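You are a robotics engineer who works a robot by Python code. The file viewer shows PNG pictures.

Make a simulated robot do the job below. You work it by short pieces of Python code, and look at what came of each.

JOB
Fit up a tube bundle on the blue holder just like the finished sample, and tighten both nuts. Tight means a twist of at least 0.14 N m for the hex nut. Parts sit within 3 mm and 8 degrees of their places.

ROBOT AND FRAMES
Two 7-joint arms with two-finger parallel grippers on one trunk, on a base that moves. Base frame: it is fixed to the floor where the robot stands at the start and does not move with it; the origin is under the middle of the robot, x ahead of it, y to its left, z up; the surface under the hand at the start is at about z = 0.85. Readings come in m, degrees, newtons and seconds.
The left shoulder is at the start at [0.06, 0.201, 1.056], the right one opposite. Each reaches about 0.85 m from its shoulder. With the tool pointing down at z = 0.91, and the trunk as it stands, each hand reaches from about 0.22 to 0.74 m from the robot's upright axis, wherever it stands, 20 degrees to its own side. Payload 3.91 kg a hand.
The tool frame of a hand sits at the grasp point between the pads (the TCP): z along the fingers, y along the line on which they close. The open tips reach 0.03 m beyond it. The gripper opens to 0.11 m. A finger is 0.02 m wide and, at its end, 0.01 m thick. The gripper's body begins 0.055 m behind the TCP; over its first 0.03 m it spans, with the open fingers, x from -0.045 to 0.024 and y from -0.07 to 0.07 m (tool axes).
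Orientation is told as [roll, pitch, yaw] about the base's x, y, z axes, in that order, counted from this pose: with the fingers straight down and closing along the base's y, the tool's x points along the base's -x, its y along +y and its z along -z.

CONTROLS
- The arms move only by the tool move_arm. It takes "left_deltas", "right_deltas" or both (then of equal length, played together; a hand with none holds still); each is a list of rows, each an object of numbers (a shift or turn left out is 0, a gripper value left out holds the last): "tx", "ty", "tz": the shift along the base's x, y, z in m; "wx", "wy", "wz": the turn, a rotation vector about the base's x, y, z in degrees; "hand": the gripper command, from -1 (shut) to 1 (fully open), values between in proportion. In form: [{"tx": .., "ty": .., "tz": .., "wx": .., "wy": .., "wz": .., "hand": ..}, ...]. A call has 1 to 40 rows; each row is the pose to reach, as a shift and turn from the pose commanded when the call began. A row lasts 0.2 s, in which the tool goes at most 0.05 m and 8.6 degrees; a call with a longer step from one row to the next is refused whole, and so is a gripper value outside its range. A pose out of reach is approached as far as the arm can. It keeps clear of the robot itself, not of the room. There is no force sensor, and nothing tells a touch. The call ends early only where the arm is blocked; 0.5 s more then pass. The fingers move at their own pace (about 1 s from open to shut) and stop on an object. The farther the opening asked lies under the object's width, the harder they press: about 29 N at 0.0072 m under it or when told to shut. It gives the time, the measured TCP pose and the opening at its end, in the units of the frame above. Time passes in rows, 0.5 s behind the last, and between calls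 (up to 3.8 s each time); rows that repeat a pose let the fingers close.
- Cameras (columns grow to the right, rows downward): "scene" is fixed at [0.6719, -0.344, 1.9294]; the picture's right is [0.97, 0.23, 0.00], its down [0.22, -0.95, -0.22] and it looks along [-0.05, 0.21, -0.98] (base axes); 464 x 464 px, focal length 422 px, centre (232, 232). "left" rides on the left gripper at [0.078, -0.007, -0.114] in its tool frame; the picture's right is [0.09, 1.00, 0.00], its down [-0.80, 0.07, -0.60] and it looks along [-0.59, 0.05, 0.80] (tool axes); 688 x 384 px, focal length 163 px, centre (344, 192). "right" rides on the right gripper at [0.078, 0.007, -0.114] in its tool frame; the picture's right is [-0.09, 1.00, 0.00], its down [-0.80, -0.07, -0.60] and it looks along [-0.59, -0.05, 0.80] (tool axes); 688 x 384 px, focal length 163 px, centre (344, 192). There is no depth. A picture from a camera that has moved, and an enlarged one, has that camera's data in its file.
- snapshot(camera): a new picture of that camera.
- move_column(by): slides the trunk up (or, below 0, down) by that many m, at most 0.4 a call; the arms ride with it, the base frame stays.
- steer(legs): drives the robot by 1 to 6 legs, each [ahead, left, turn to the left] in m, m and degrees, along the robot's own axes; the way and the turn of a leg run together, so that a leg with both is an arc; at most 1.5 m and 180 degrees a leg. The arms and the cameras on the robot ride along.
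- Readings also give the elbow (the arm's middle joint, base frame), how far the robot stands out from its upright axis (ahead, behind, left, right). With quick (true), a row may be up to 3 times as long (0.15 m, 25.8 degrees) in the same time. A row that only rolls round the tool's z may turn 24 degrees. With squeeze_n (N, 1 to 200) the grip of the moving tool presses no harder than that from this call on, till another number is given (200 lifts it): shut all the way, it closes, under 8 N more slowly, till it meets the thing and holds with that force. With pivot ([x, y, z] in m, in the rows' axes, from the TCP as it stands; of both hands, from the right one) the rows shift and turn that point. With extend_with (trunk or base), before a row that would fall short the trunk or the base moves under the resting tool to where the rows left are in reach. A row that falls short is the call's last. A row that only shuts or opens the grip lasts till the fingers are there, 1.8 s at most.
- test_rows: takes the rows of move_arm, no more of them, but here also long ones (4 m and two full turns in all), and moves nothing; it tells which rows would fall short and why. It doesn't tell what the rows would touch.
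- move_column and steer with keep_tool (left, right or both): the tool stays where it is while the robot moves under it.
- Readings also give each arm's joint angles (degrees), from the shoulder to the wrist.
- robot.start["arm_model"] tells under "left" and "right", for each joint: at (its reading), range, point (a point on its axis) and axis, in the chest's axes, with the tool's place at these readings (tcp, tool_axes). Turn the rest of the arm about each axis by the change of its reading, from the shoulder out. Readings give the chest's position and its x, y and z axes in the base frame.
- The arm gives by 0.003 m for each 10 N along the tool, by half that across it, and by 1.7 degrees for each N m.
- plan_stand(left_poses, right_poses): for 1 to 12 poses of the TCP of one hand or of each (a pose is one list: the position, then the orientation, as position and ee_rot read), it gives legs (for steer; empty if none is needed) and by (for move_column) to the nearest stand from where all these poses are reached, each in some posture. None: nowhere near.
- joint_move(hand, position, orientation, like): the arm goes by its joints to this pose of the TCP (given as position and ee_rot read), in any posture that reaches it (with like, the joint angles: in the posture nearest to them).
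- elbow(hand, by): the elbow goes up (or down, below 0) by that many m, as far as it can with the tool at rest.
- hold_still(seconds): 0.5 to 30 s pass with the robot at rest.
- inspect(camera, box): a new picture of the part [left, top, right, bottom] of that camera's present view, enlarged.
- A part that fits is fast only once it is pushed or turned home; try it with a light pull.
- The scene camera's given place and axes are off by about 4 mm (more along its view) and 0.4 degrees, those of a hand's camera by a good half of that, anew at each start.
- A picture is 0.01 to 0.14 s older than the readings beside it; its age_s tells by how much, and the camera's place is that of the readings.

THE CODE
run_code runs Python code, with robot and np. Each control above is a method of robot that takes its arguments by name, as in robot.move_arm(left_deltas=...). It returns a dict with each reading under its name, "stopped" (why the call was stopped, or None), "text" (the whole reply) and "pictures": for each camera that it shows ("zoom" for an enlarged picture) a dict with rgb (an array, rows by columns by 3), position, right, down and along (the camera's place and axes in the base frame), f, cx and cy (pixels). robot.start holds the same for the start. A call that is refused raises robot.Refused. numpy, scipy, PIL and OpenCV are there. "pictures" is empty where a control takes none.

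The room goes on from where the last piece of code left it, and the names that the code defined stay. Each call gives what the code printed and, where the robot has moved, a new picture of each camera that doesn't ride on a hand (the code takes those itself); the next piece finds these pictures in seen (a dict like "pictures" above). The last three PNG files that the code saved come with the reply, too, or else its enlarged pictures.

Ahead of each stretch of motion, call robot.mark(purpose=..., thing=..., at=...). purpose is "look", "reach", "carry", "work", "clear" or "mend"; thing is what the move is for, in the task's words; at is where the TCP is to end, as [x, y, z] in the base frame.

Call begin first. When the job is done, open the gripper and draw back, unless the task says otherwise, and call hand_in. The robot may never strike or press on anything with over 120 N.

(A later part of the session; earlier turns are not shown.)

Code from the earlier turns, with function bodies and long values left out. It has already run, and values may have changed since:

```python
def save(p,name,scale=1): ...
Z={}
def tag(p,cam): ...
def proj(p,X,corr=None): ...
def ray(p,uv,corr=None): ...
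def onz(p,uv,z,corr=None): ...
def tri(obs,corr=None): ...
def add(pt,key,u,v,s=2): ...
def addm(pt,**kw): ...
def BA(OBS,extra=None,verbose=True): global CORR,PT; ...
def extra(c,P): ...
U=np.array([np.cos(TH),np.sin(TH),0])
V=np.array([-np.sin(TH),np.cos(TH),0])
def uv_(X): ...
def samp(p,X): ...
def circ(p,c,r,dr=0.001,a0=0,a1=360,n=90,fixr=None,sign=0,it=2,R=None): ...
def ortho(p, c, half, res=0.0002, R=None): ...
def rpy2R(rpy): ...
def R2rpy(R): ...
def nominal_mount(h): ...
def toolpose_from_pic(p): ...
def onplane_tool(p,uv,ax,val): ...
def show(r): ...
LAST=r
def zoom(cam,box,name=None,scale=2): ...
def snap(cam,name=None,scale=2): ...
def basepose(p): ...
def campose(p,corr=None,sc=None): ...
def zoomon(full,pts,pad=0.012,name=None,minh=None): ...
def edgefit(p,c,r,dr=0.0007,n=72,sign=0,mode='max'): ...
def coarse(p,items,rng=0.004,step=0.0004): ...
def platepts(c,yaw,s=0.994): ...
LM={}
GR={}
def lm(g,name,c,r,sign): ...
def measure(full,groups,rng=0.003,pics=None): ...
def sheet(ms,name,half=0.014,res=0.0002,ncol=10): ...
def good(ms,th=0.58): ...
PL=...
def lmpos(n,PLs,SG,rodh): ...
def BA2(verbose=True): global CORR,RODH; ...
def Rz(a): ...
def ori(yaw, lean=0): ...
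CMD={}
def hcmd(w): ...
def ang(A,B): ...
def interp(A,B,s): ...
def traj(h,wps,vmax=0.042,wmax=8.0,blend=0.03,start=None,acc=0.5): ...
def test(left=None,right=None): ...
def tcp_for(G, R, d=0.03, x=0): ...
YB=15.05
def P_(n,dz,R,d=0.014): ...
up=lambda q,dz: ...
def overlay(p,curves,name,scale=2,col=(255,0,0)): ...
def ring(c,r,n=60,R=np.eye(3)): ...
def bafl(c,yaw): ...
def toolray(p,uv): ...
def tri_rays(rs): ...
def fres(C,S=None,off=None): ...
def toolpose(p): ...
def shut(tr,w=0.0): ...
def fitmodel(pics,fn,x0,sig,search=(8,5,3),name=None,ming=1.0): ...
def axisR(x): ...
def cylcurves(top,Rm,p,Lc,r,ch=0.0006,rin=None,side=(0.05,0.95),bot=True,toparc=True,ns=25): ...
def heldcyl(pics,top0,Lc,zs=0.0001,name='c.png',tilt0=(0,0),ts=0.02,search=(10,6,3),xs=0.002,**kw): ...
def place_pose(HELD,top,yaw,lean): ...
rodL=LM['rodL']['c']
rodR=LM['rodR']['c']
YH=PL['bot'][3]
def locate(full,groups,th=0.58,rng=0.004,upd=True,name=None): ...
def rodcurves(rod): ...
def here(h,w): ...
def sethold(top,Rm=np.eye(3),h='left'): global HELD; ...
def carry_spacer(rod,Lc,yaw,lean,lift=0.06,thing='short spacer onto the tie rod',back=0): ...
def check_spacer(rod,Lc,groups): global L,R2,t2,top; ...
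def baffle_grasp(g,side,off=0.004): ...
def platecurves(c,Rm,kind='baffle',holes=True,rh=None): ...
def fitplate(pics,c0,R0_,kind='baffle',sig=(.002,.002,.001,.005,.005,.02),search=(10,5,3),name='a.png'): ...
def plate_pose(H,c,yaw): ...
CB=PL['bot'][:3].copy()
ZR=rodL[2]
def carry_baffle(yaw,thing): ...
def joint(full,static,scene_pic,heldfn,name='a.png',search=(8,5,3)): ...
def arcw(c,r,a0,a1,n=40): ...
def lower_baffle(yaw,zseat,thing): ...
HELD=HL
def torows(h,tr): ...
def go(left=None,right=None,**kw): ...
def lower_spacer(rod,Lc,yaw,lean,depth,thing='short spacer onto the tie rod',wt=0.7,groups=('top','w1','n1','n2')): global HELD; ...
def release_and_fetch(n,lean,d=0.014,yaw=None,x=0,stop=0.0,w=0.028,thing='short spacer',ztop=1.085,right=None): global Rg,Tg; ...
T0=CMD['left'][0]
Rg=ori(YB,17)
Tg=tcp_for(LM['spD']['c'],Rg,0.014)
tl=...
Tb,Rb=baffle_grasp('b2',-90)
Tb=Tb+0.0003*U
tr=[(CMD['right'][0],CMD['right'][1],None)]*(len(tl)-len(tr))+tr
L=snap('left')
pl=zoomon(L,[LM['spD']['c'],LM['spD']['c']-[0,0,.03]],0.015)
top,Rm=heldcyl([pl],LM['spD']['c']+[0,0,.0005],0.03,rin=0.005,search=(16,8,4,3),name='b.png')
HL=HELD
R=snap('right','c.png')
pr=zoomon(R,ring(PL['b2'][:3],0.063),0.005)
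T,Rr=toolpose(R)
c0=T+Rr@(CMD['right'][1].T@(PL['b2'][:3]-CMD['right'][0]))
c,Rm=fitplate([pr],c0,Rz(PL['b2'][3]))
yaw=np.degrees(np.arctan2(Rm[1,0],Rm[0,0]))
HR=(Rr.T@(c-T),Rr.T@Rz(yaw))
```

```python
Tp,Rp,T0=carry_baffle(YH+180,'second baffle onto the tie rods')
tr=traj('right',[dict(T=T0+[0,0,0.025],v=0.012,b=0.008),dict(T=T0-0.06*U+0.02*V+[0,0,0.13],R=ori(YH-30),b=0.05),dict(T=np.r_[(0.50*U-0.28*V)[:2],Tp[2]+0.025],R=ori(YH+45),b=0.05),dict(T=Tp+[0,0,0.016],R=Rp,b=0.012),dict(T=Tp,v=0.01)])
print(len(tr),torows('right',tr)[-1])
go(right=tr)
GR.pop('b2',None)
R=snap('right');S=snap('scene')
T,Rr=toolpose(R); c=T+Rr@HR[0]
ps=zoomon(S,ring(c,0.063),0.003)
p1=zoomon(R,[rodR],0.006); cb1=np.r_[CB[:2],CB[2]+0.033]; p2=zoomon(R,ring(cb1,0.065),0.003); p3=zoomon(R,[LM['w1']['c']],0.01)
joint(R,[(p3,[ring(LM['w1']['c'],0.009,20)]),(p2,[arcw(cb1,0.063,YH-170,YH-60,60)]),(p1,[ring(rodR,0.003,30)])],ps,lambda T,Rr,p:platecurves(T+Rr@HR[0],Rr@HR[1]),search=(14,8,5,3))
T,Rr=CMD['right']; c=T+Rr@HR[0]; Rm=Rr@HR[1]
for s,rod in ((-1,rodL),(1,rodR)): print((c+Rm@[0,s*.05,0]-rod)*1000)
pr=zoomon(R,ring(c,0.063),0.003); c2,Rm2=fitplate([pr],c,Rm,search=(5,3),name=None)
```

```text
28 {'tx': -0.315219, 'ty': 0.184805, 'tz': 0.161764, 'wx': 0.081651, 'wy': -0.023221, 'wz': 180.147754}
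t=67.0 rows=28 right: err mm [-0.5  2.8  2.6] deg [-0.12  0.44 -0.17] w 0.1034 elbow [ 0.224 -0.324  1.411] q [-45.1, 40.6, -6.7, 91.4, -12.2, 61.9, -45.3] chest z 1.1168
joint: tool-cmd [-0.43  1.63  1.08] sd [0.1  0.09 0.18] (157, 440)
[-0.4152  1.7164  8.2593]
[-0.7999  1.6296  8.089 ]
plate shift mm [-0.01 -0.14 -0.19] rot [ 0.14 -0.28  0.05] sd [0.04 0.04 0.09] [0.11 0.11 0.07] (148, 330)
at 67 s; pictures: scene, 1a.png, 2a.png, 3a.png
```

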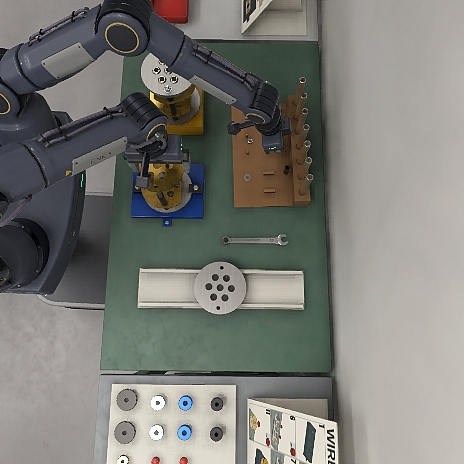

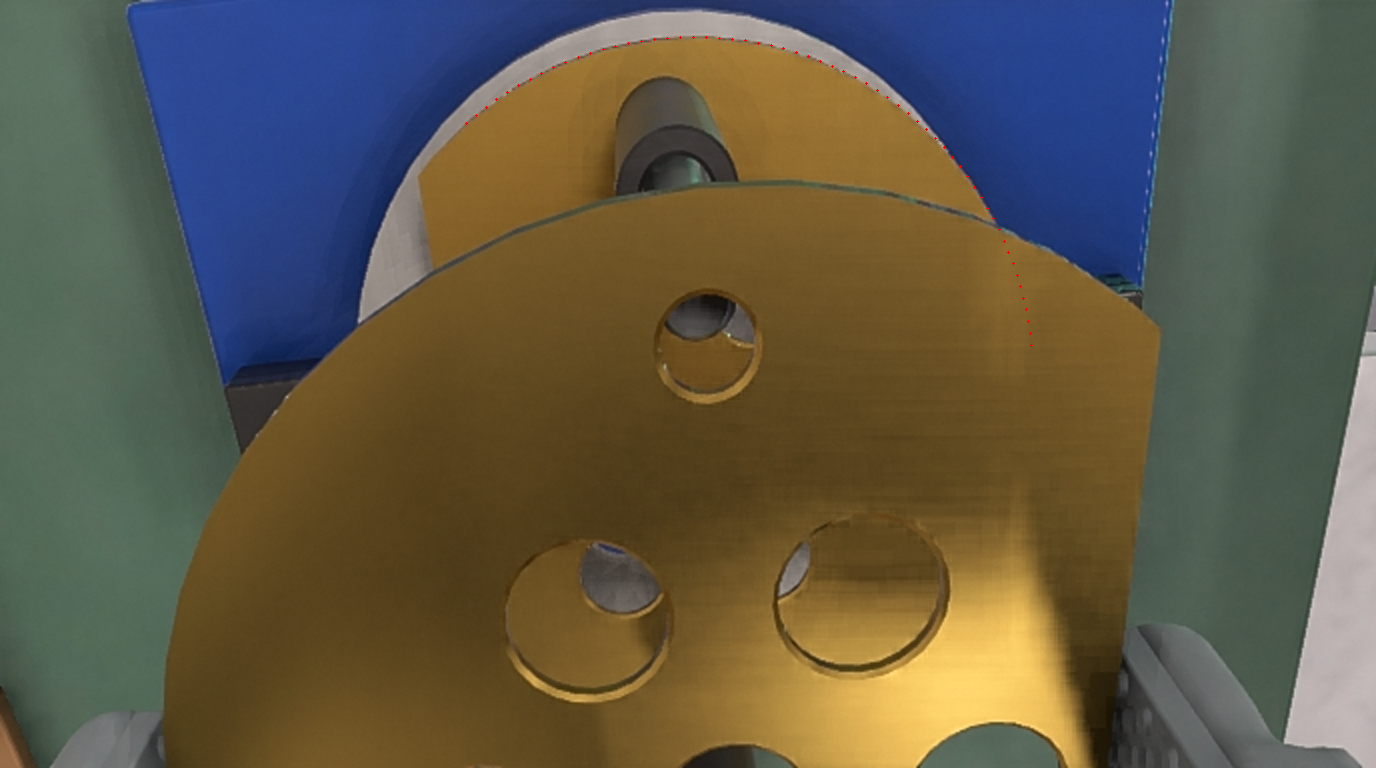

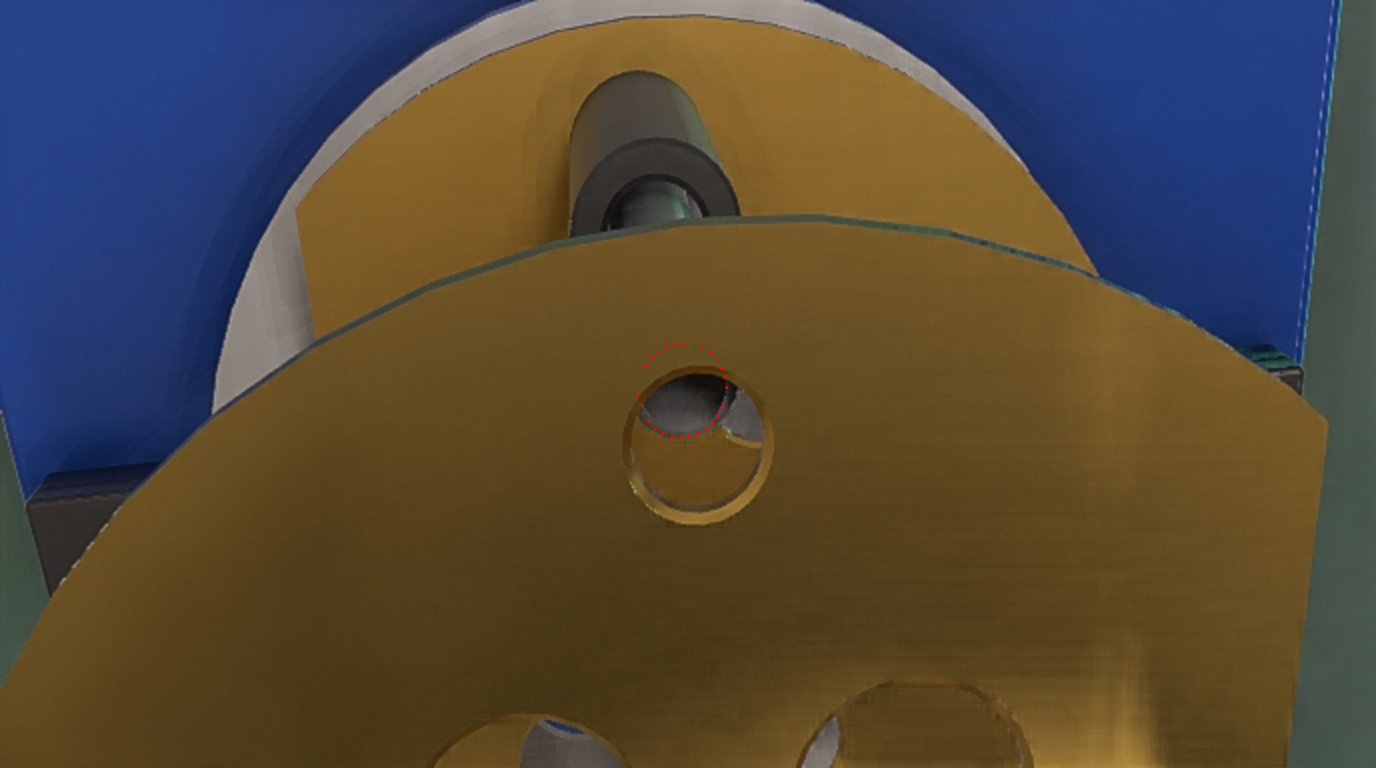

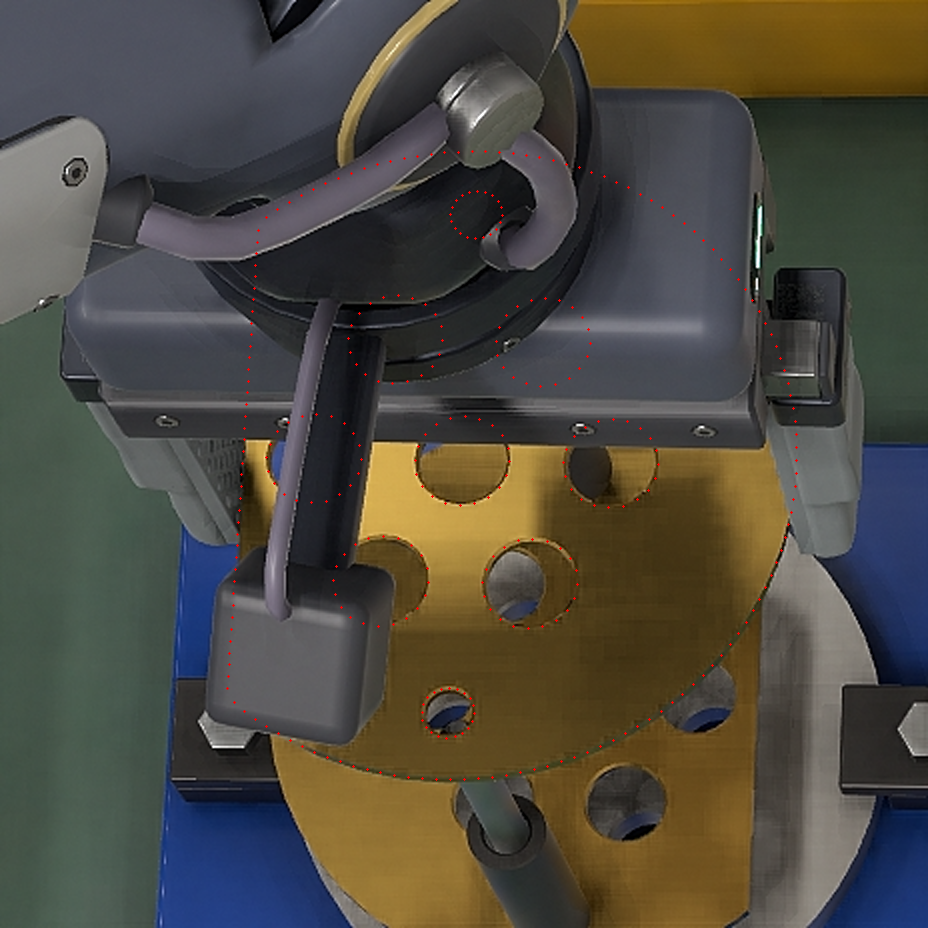

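```python
lower_baffle(YH+180,CB[2]+0.096,'second baffle onto the tie rods')
R=snap('right','b.png')
c=np.r_[CB[:2],CB[2]+0.096]
pr=zoomon(R,ring(c,0.063),0.003)
T,Rr=toolpose(R); c2,Rm2=fitplate([pr],T+Rr@HR[0],Rr@HR[1],search=(6,4,3)); print(c2-c)
```

```text
t=68.9 rows=8 right: err mm [ 1.4 -0.4  0.4] deg [-0.01 -0.05 -0.07] w 0.1034 elbow [ 0.248 -0.307  1.394] q [-43.4, 45.9, -7.2, 96.1, -13.7, 51.4, -44.3] chest z 1.1168
plate shift mm [-0.03  0.02  0.03] rot [ 0.41  0.04 -0.04] sd [0.04 0.04 0.08] [0.11 0.12 0.07] (150, 330)
[0.0006 0.     0.0009]
at 69 s; pictures: scene, b.png, a.png
```

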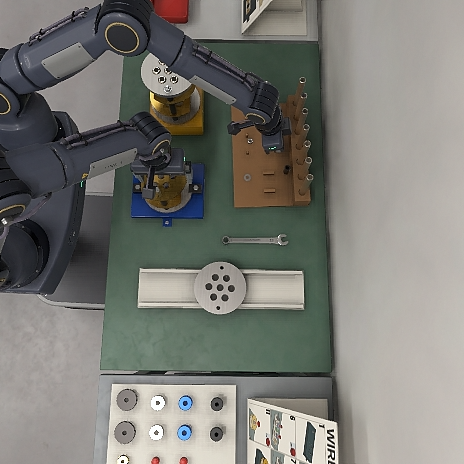

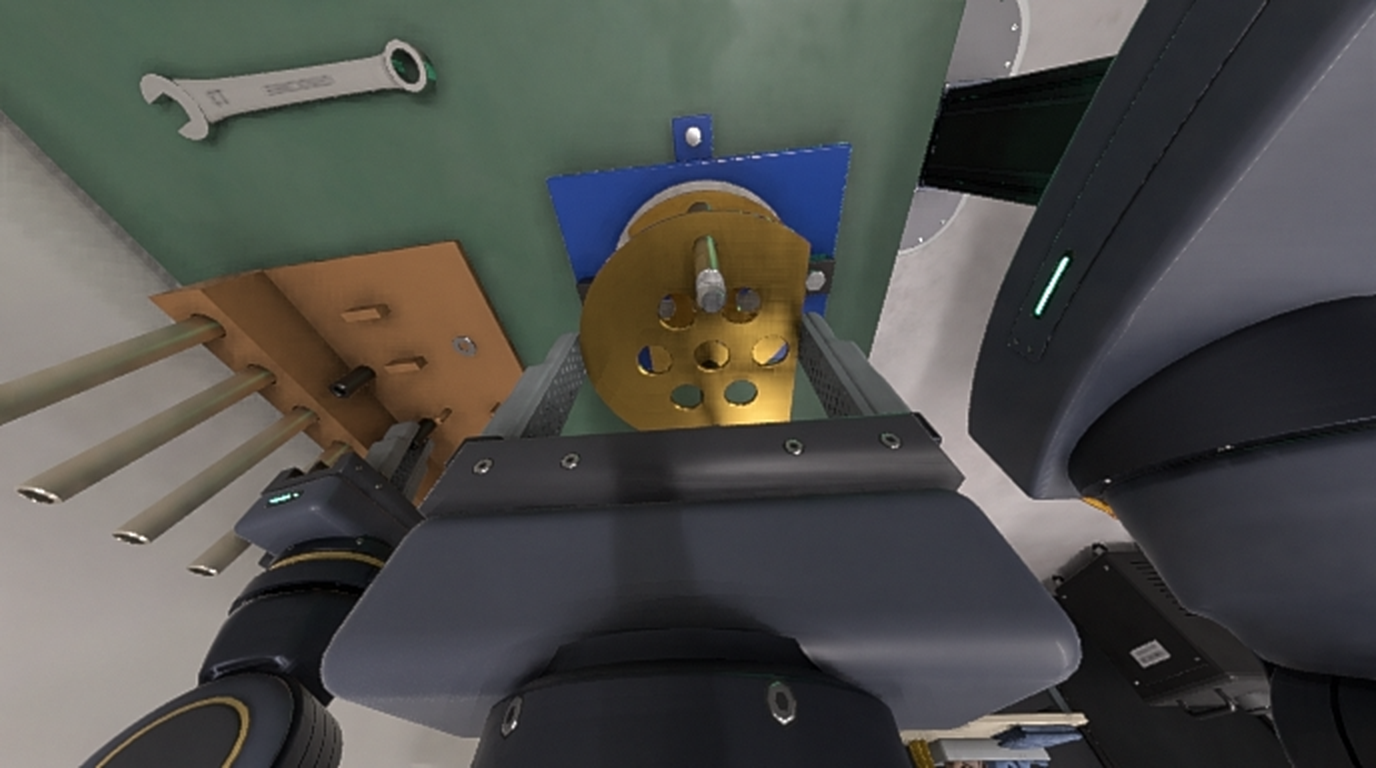

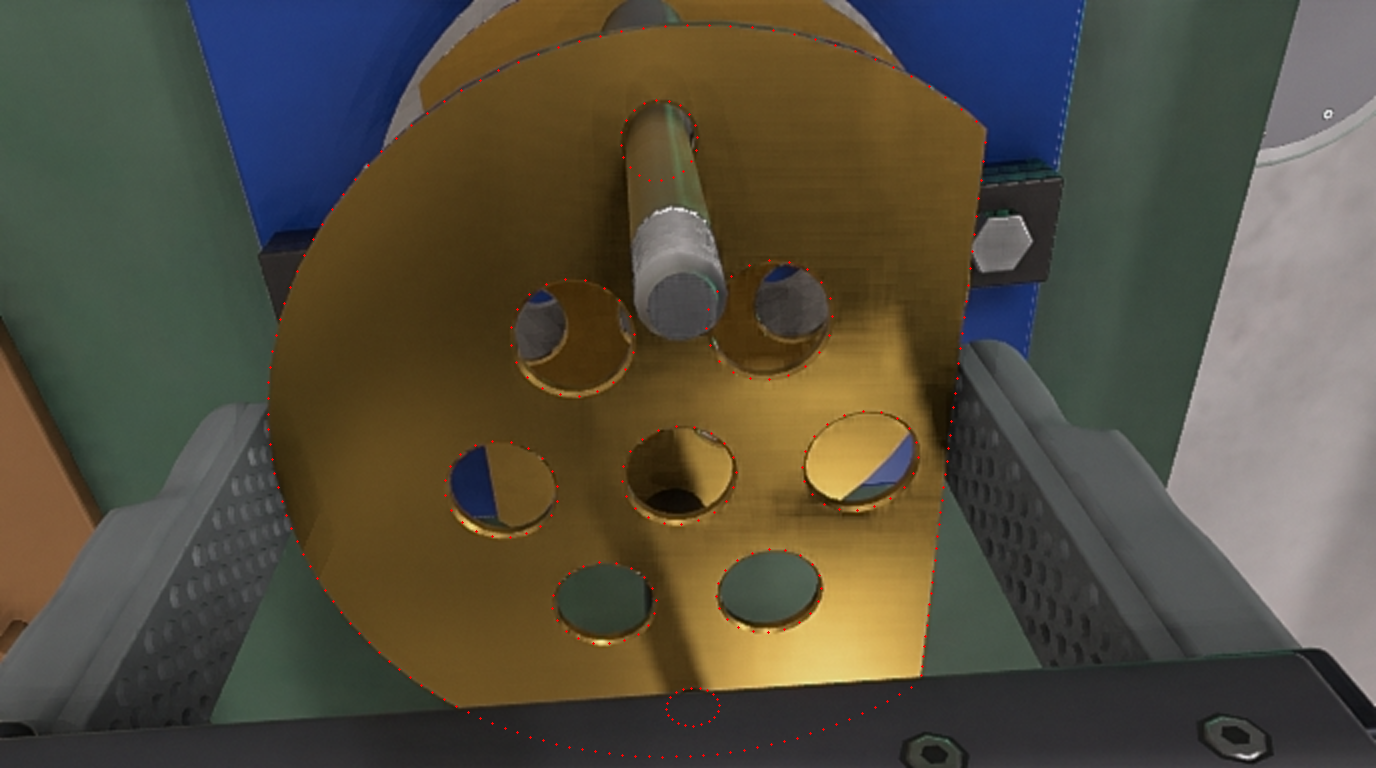

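```python
WV=0.055; LEAN2=12
def vpose(h,c,yaw,gap):
    """pose with the inner finger edges 'gap' outside the lower rim of a sheet whose top centre is c"""
    s=1 if h=='left' else -1; R=ori(yaw-90*s,LEAN2); n=s*(Rz(yaw)@[0,1,0])
    contact=np.array(c)-[0,0,0.010]+n*(np.sqrt(0.065**2-(WV/2)**2)+gap)
    return contact-R@np.array([-0.0098,0,0.03-0.009]),R
T0=CMD['right'][0]
robot.mark(purpose='clear',thing='second baffle',at=(T0+[0,0,0.08]).tolist())
go(right=here('right',0.11))
Tb,Rb=vpose('right',PL['top'][:3],PL['top'][3],0.005)
tr=traj('right',[dict(T=T0+[0,0,0.04],b=0),dict(T=T0+[0,0,0.09],b=0.03),dict(T=np.r_[Tb[:2]+0.04*V[:2]-0.02*U[:2],1.05],R=Rb,b=0.08,w=WV),dict(T=Tb+[0,0,0.032])])
HELD=HL
Tp,Rp=place_pose(HELD,rodL+[0,0,0.03+0.005],8,17); T1=CMD['left'][0]
tl=traj('left',[dict(T=T1+[0,0,0.07]-0.004*U,b=0.03),dict(T=np.r_[Tp[:2]*0.55+T1[:2]*0.45-0.01*V[:2],Tp[2]+0.02],b=0.05),dict(T=Tp+[0,0,0.015],R=Rp,b=0.012),dict(T=Tp,v=0.012)])
print(len(tr),len(tl))
tl=[(T1,CMD['left'][1],None)]*7+tl
robot.mark(purpose='carry',thing='short spacer onto the tie rod (right hand goes to the top sheet)',at=Tp.tolist())
go(left=tl,right=tr)
check_spacer(rodL,0.03,['rodR','smp','top','n1','n2','w2','w1'])
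L=snap('left','b.png')
```

```text
t=70.2 rows=1 right: err mm [ 0.1 -1.7  1.9] deg [-0.04  0.05  0.03] w 0.1098 elbow [ 0.248 -0.307  1.394] q [-43.3, 46.0, -7.2, 96.0, -13.7, 51.5, -44.4] chest z 1.1168
14 12
t=75.0 rows=19 left: err mm [-0.1 -2.3  0.5] deg [ 0.31 -0.25 -0.33] w 0.0145 elbow [0.143 0.103 1.435] q [-30.4, 12.1, -3.4, 120.8, -34.2, 45.2, 45.4] chest z 1.1155
t=75.0 rows=19 right: err mm [ 1.2 -0.6  0.1] deg [ 0.06 -0.39  0.12] w 0.0553 elbow [ 0.306 -0.493  1.325] q [6.3, 46.6, -9.2, 81.4, -1.5, 50.0, -100.1] chest z 1.1155
left used 14 of 21 rms 0.75 noise [-1.3 -1.7  0.3] [ 0.12 -0.08  0.01] tool-cmd mm [ 0.21 -1.82  0.13] deg [ 0.28 -0.1  -0.15]
pred bottom - rod [ 0.2897 -1.6129  5.1377]
cyl shift mm [-0.1   0.16  0.07] tilt deg [ 0.23 -0.06] sd [0.04 0.03 0.04] [0.09 0.09] (154, 310)
fit bottom - rod [ 0.1737 -1.4817  5.2076]
at 75 s; pictures: scene, 1a.png, a.png, b.png
```

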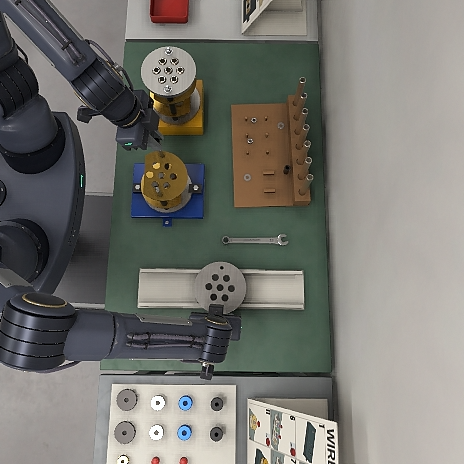

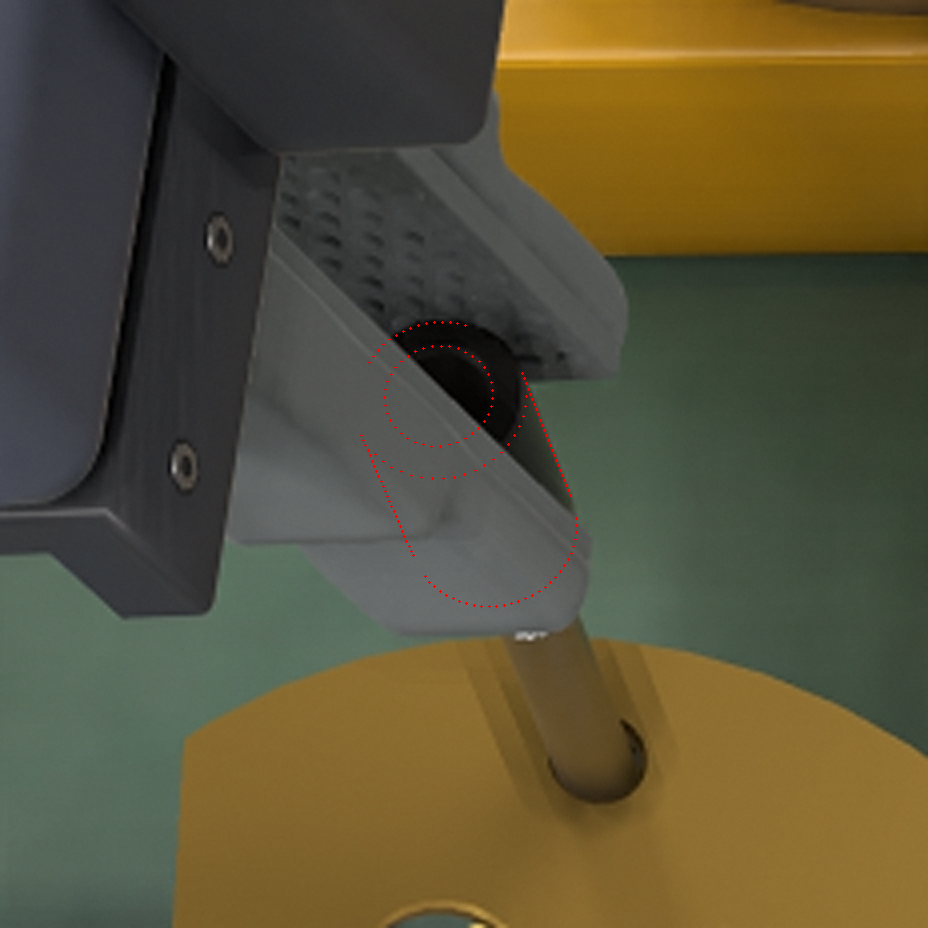

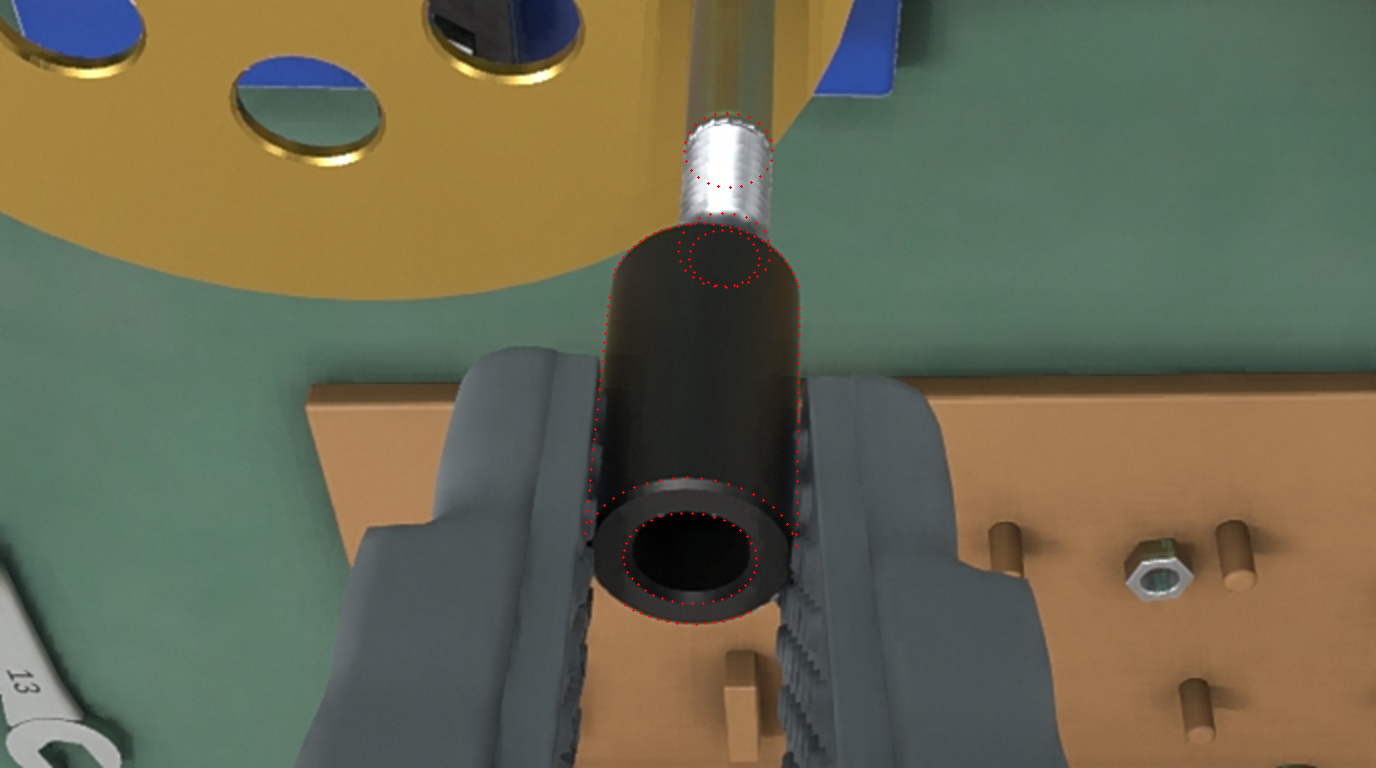

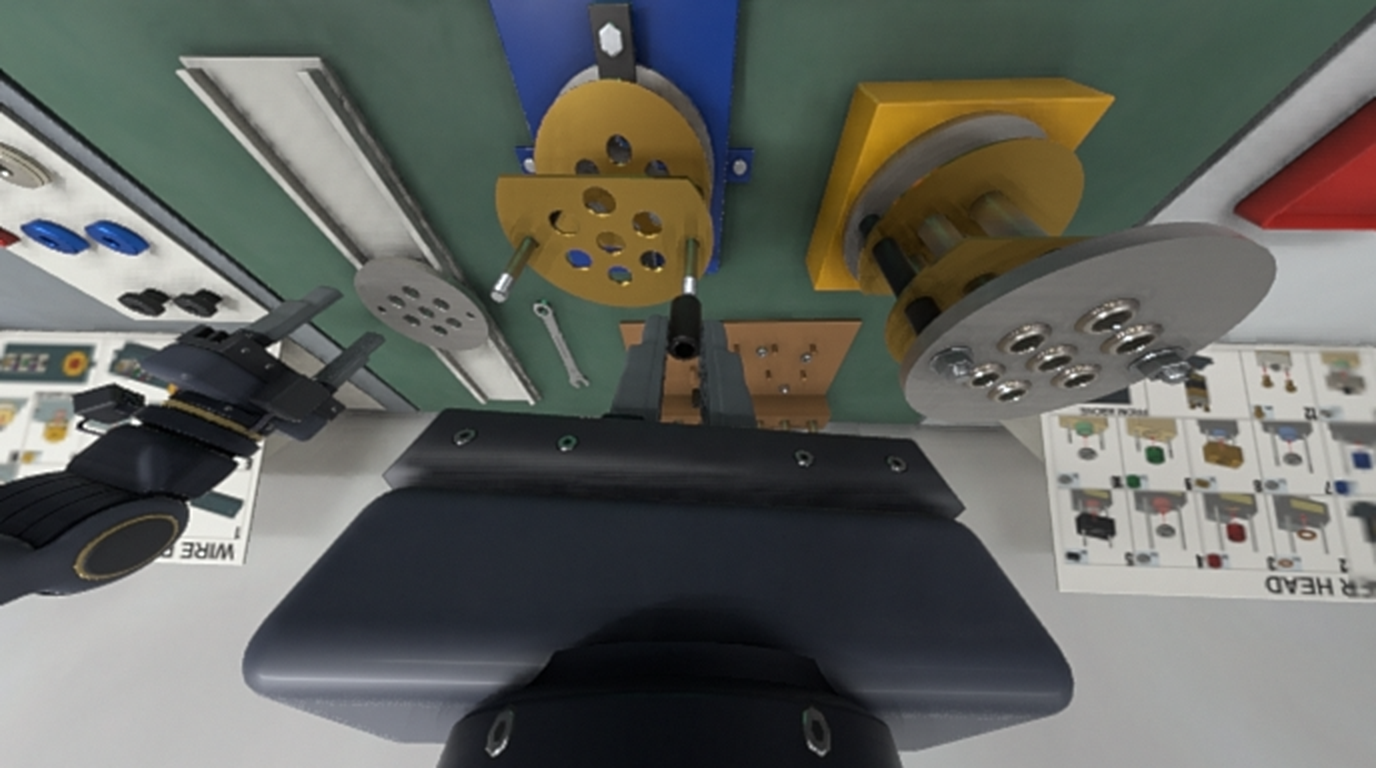

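```python
lower_spacer(rodL,0.03,8,17,ZR-(CB[2]+0.126),wt=0.8)
X,e=tri([(Z['Rk'],np.array((1026,474))/2),(Z['Sp3'],np.array((308,336))/2),(Z['Lk'],np.array((1112,605))/2)]); print(X,e)
UB=Rz(YB)@[1,0,0];VB=Rz(YB)@[0,1,0]
for q in (X,onz(Z['Sk'],np.array((401,818))/2,X[2]),onz(Z['Sk'],np.array((376,872))/2,0.8585)): print((q-LM['spC']['c'])@UB*1000,(q-LM['spC']['c'])@VB*1000,q[2])
for t in ('t4','t5','t6'): print((LM[t]['c']-LM['spC']['c'])@UB*1000,(LM[t]['c']-LM['spC']['c'])@VB*1000)
```

```text
t=76.9 rows=7 left: err mm [-0.4  0.9  1.3] deg [-0.   -0.09  0.08] w 0.0145 elbow [0.181 0.077 1.436] q [-29.5, 19.4, -7.2, 125.9, -41.6, 32.8, 52.4] chest z 1.1155
left used 6 of 11 rms 0.23 noise [-0.4 -1.4 -0.2] [ 0.02 -0.02  0.06] tool-cmd mm [-0.12  0.22  0.17] deg [0.05 0.01 0.11]
top-rod [ -0.1247   0.2402 -24.5507]
[0.6826 0.2921 0.8971] [np.float64(0.19), np.float64(0.06), np.float64(0.15)]
12.55710284126117 204.85608875399654 0.8970660544475133
12.223333731444193 -95.07917429896808 0.8970660544475133
12.533401943217422 -95.28972996535988 0.8585
32.450424461806854 54.46795090431993
32.46489096607745 12.409285602723964
32.48415488753642 -29.468186791159003
at 77 s; pictures: scene, b.png, a.png
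```

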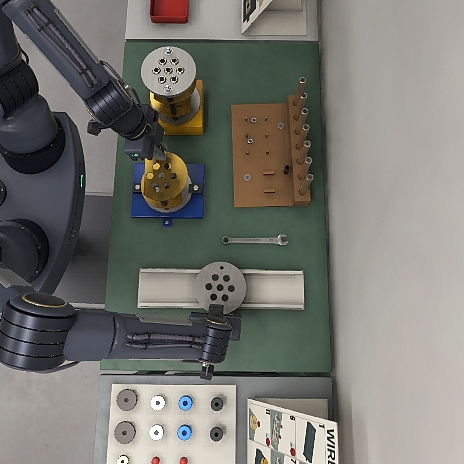

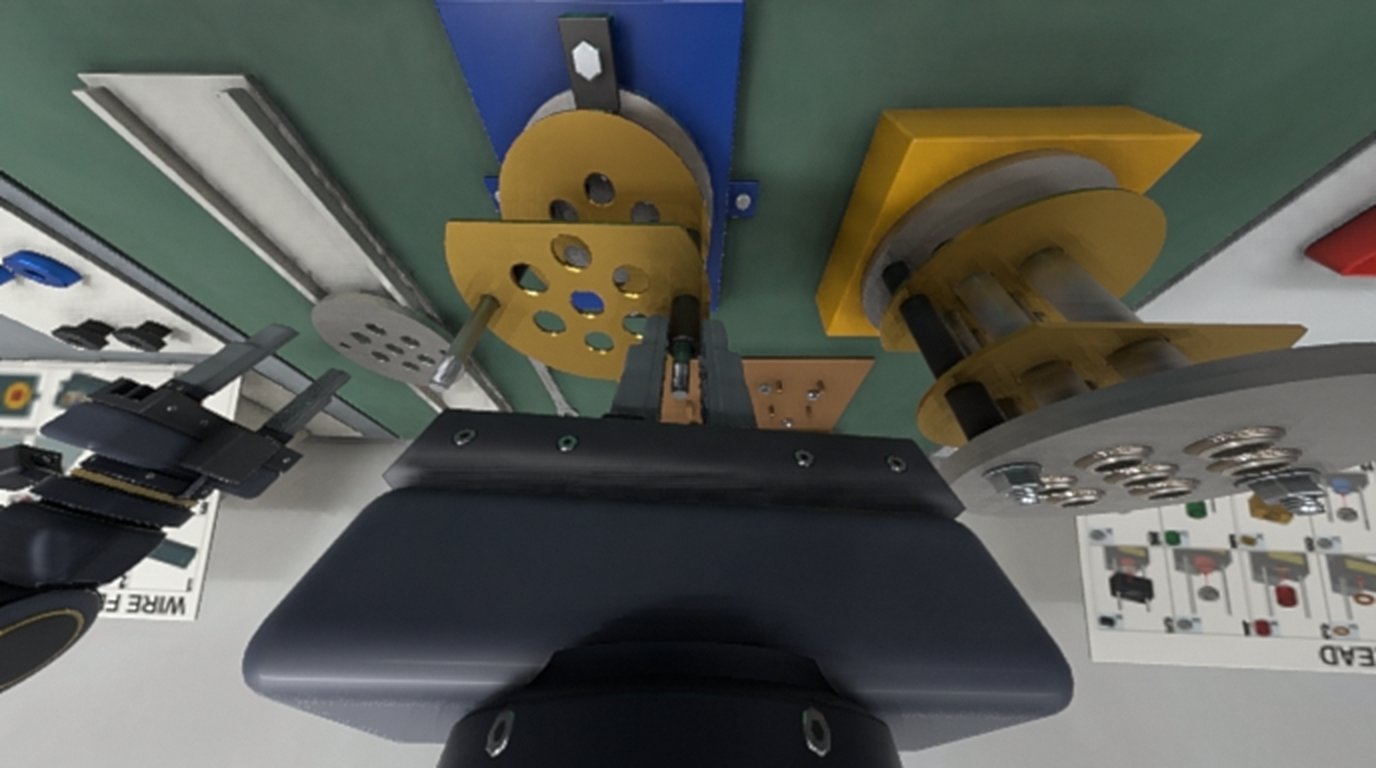

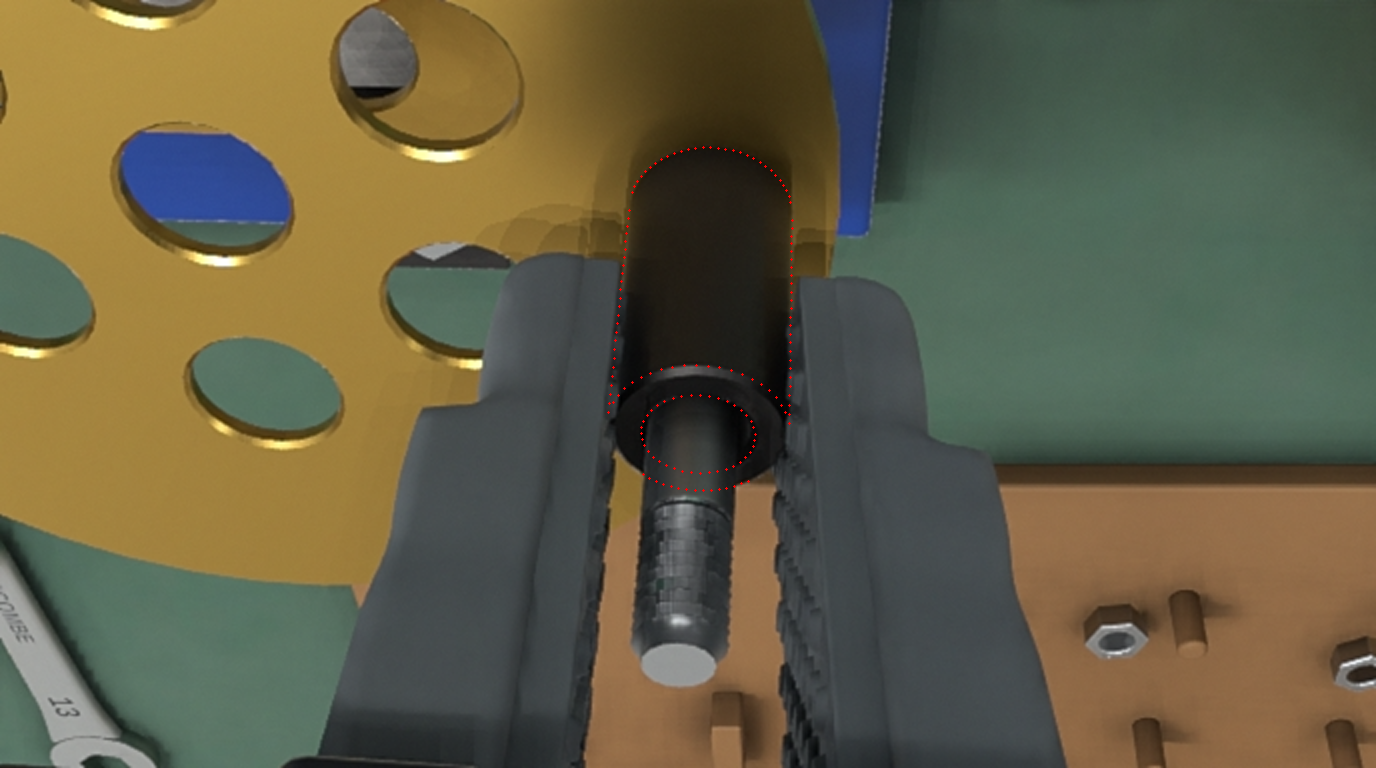

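```python
release_and_fetch('spC',20,x=-0.0065)
L=snap('left'); locate(L,['w1','w2','n1','n2'])
pl=zoomon(L,[LM['spC']['c'],LM['spC']['c']-[0,0,.03]],0.015)
top,Rm=heldcyl([pl],LM['spC']['c']+[0,0,.0005],0.03,rin=0.005,search=(16,8,4,3),name='b.png'); sethold(top)
assert 0.013<LAST['left_grip_width']<0.017 and np.linalg.norm(HELD[0]-[-.0065,0,.016])<0.003
carry_spacer(rodR,0.03,8,20,lift=0.07,back=0.006)
check_spacer(rodR,0.03,['rodL','smp','top','n1','n2','w2','w1'])
```

```text
t=77.6 rows=1 left: err mm [-0.   0.5  0.3] deg [-0.11 -0.    0.06] w 0.0276 elbow [0.185 0.077 1.435] q [-29.4, 19.4, -7.2, 125.9, -41.6, 32.8, 52.4] chest z 1.1155
t=81.8 rows=15 left: err mm [ 0.6 -0.3 -0. ] deg [ 0.03 -0.1   0.05] w 0.0148 elbow [0.391 0.016 1.259] q [-8.8, 67.0, -4.7, 58.5, -29.7, 40.1, 29.0] chest z 1.1166
left used 3 of 3 rms 0.35 noise [ 0.1 -1.2  0.5] [ 0.02 -0.01 -0.  ] tool-cmd mm [-0.39  0.52 -1.2 ] deg [-0.01 -0.08  0.07]
cyl shift mm [-0.45  0.62  0.05] tilt deg [ 0.22 -0.15] sd [0.11 0.05 0.09] [0.13 0.13] (102, 155)
held [-7.0444  0.0997 14.3564]
t=84.9 rows=13 left: err mm [-0.1 -0.3  0.8] deg [0.1  0.19 0.13] w 0.0149 elbow [0.173 0.033 1.445] q [-47.4, 23.4, -6.3, 115.3, -36.7, 44.6, 62.9] chest z 1.1158
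left used 12 of 21 rms 0.29 noise [-1.5 -1.2 -1.2] [0.07 0.01 0.07] tool-cmd mm [-0.01 -0.56 -0.14] deg [0.12 0.29 0.17]
pred bottom - rod [-0.2157 -0.4417  4.8076]
cyl shift mm [ 0.15  0.09 -0.12] tilt deg [-0.05  0.07] sd [0.03 0.03 0.03] [0.09 0.09] (159, 310)
fit bottom - rod [ 0.0436 -0.4409  4.6854]
at 85 s; pictures: scene, b.png, 1a.png, a.png
```

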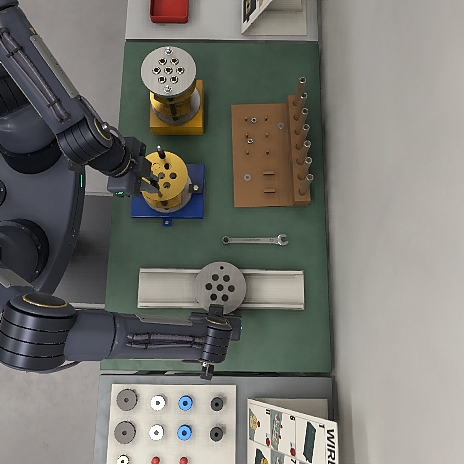

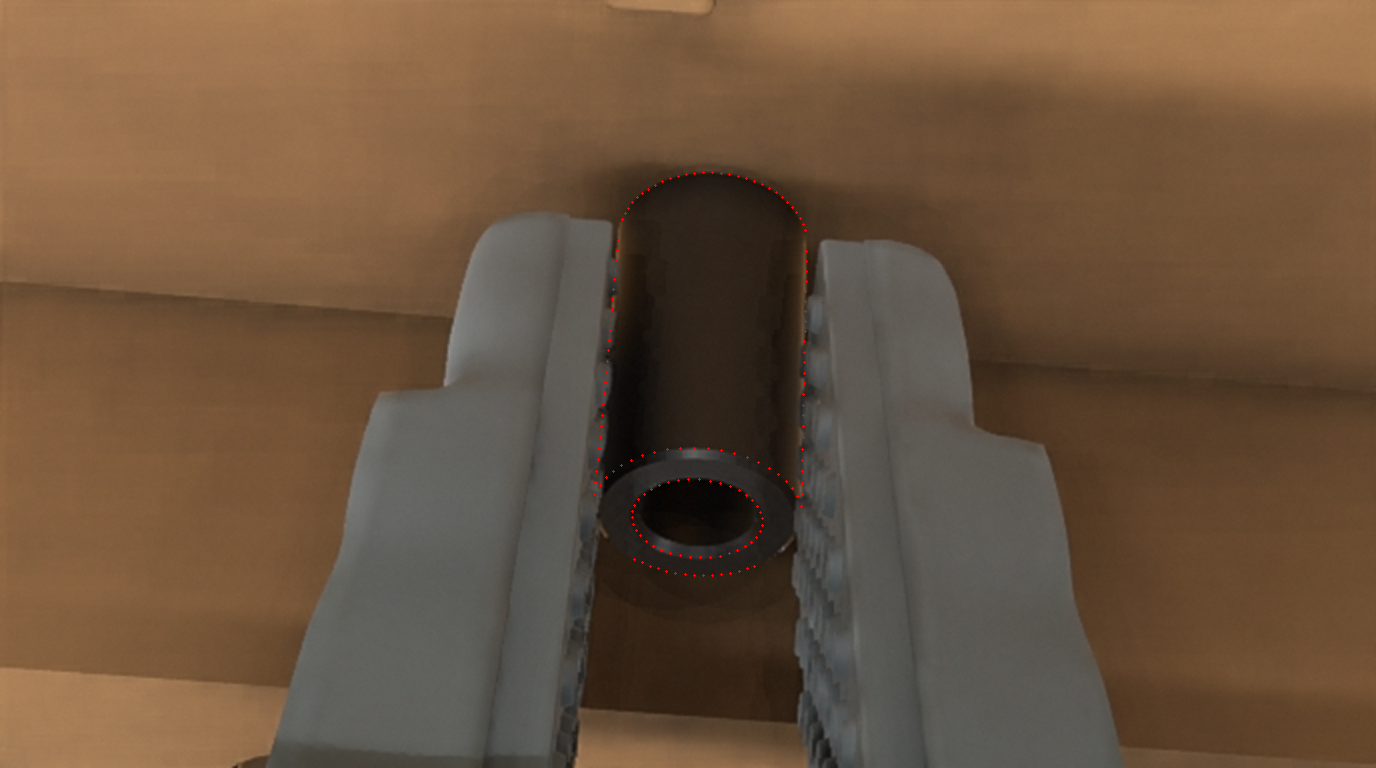

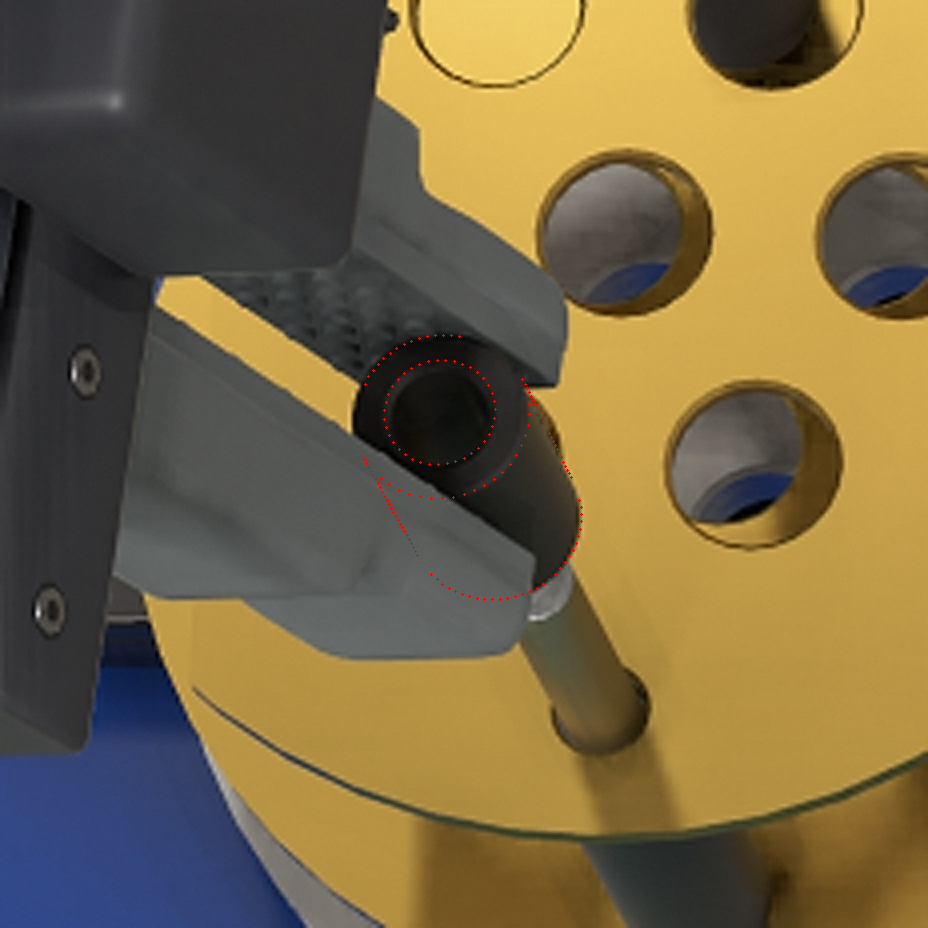

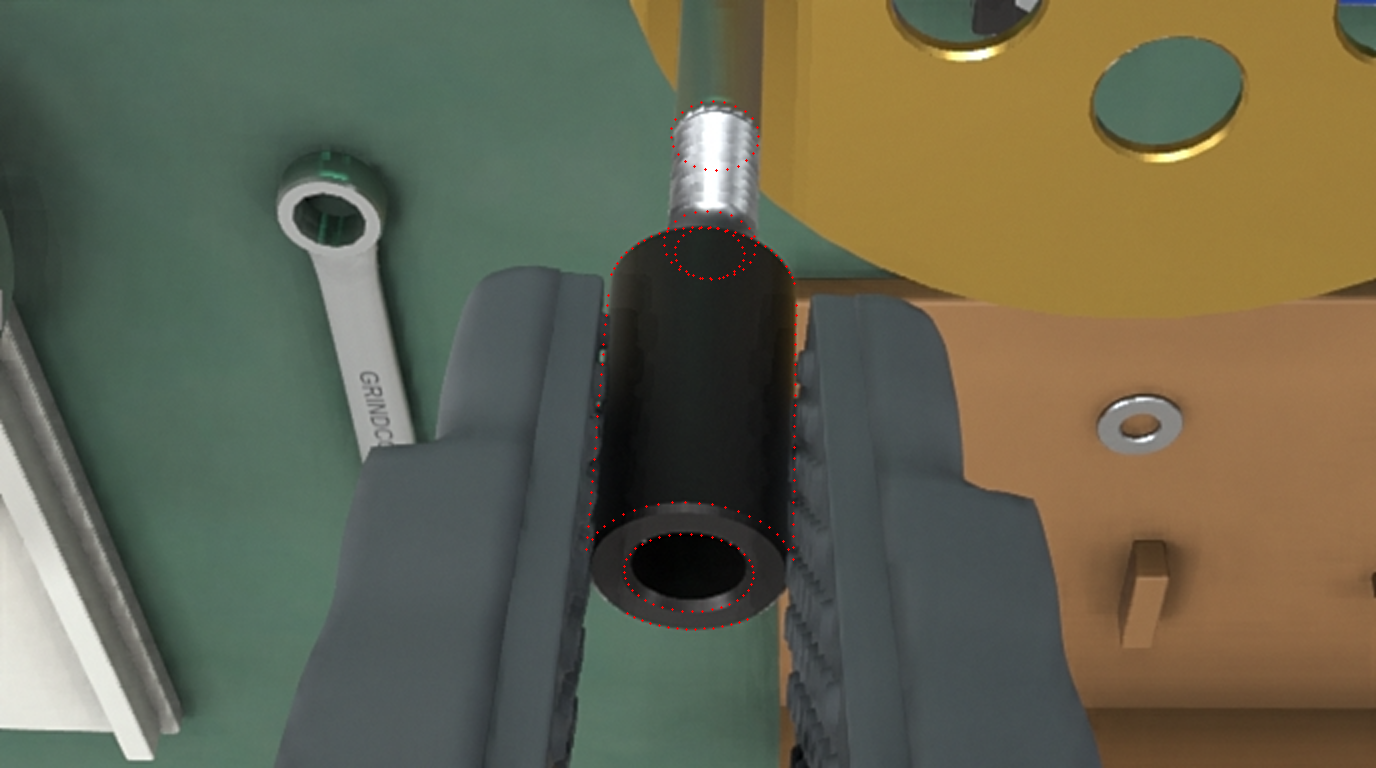

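```python
lower_spacer(rodR,0.03,8,20,ZR-(CB[2]+0.126),wt=0.8)
```

```text
t=86.5 rows=6 left: err mm [-0.8  0.6  1.1] deg [-0.13 -0.25 -0.47] w 0.0149 elbow [0.2   0.003 1.432] q [-46.7, 30.3, -8.8, 120.2, -44.8, 32.9, 71.4] chest z 1.1155
left used 9 of 11 rms 0.16 noise [-0.3 -0.8 -0.2] [ 0.02  0.   -0.01] tool-cmd mm [-0.29  0.49  0.5 ] deg [-0.17 -0.26 -0.38]
top-rod [ -0.2293   0.3846 -24.1736]
at 86 s; pictures: scene, b.png, a.png
```

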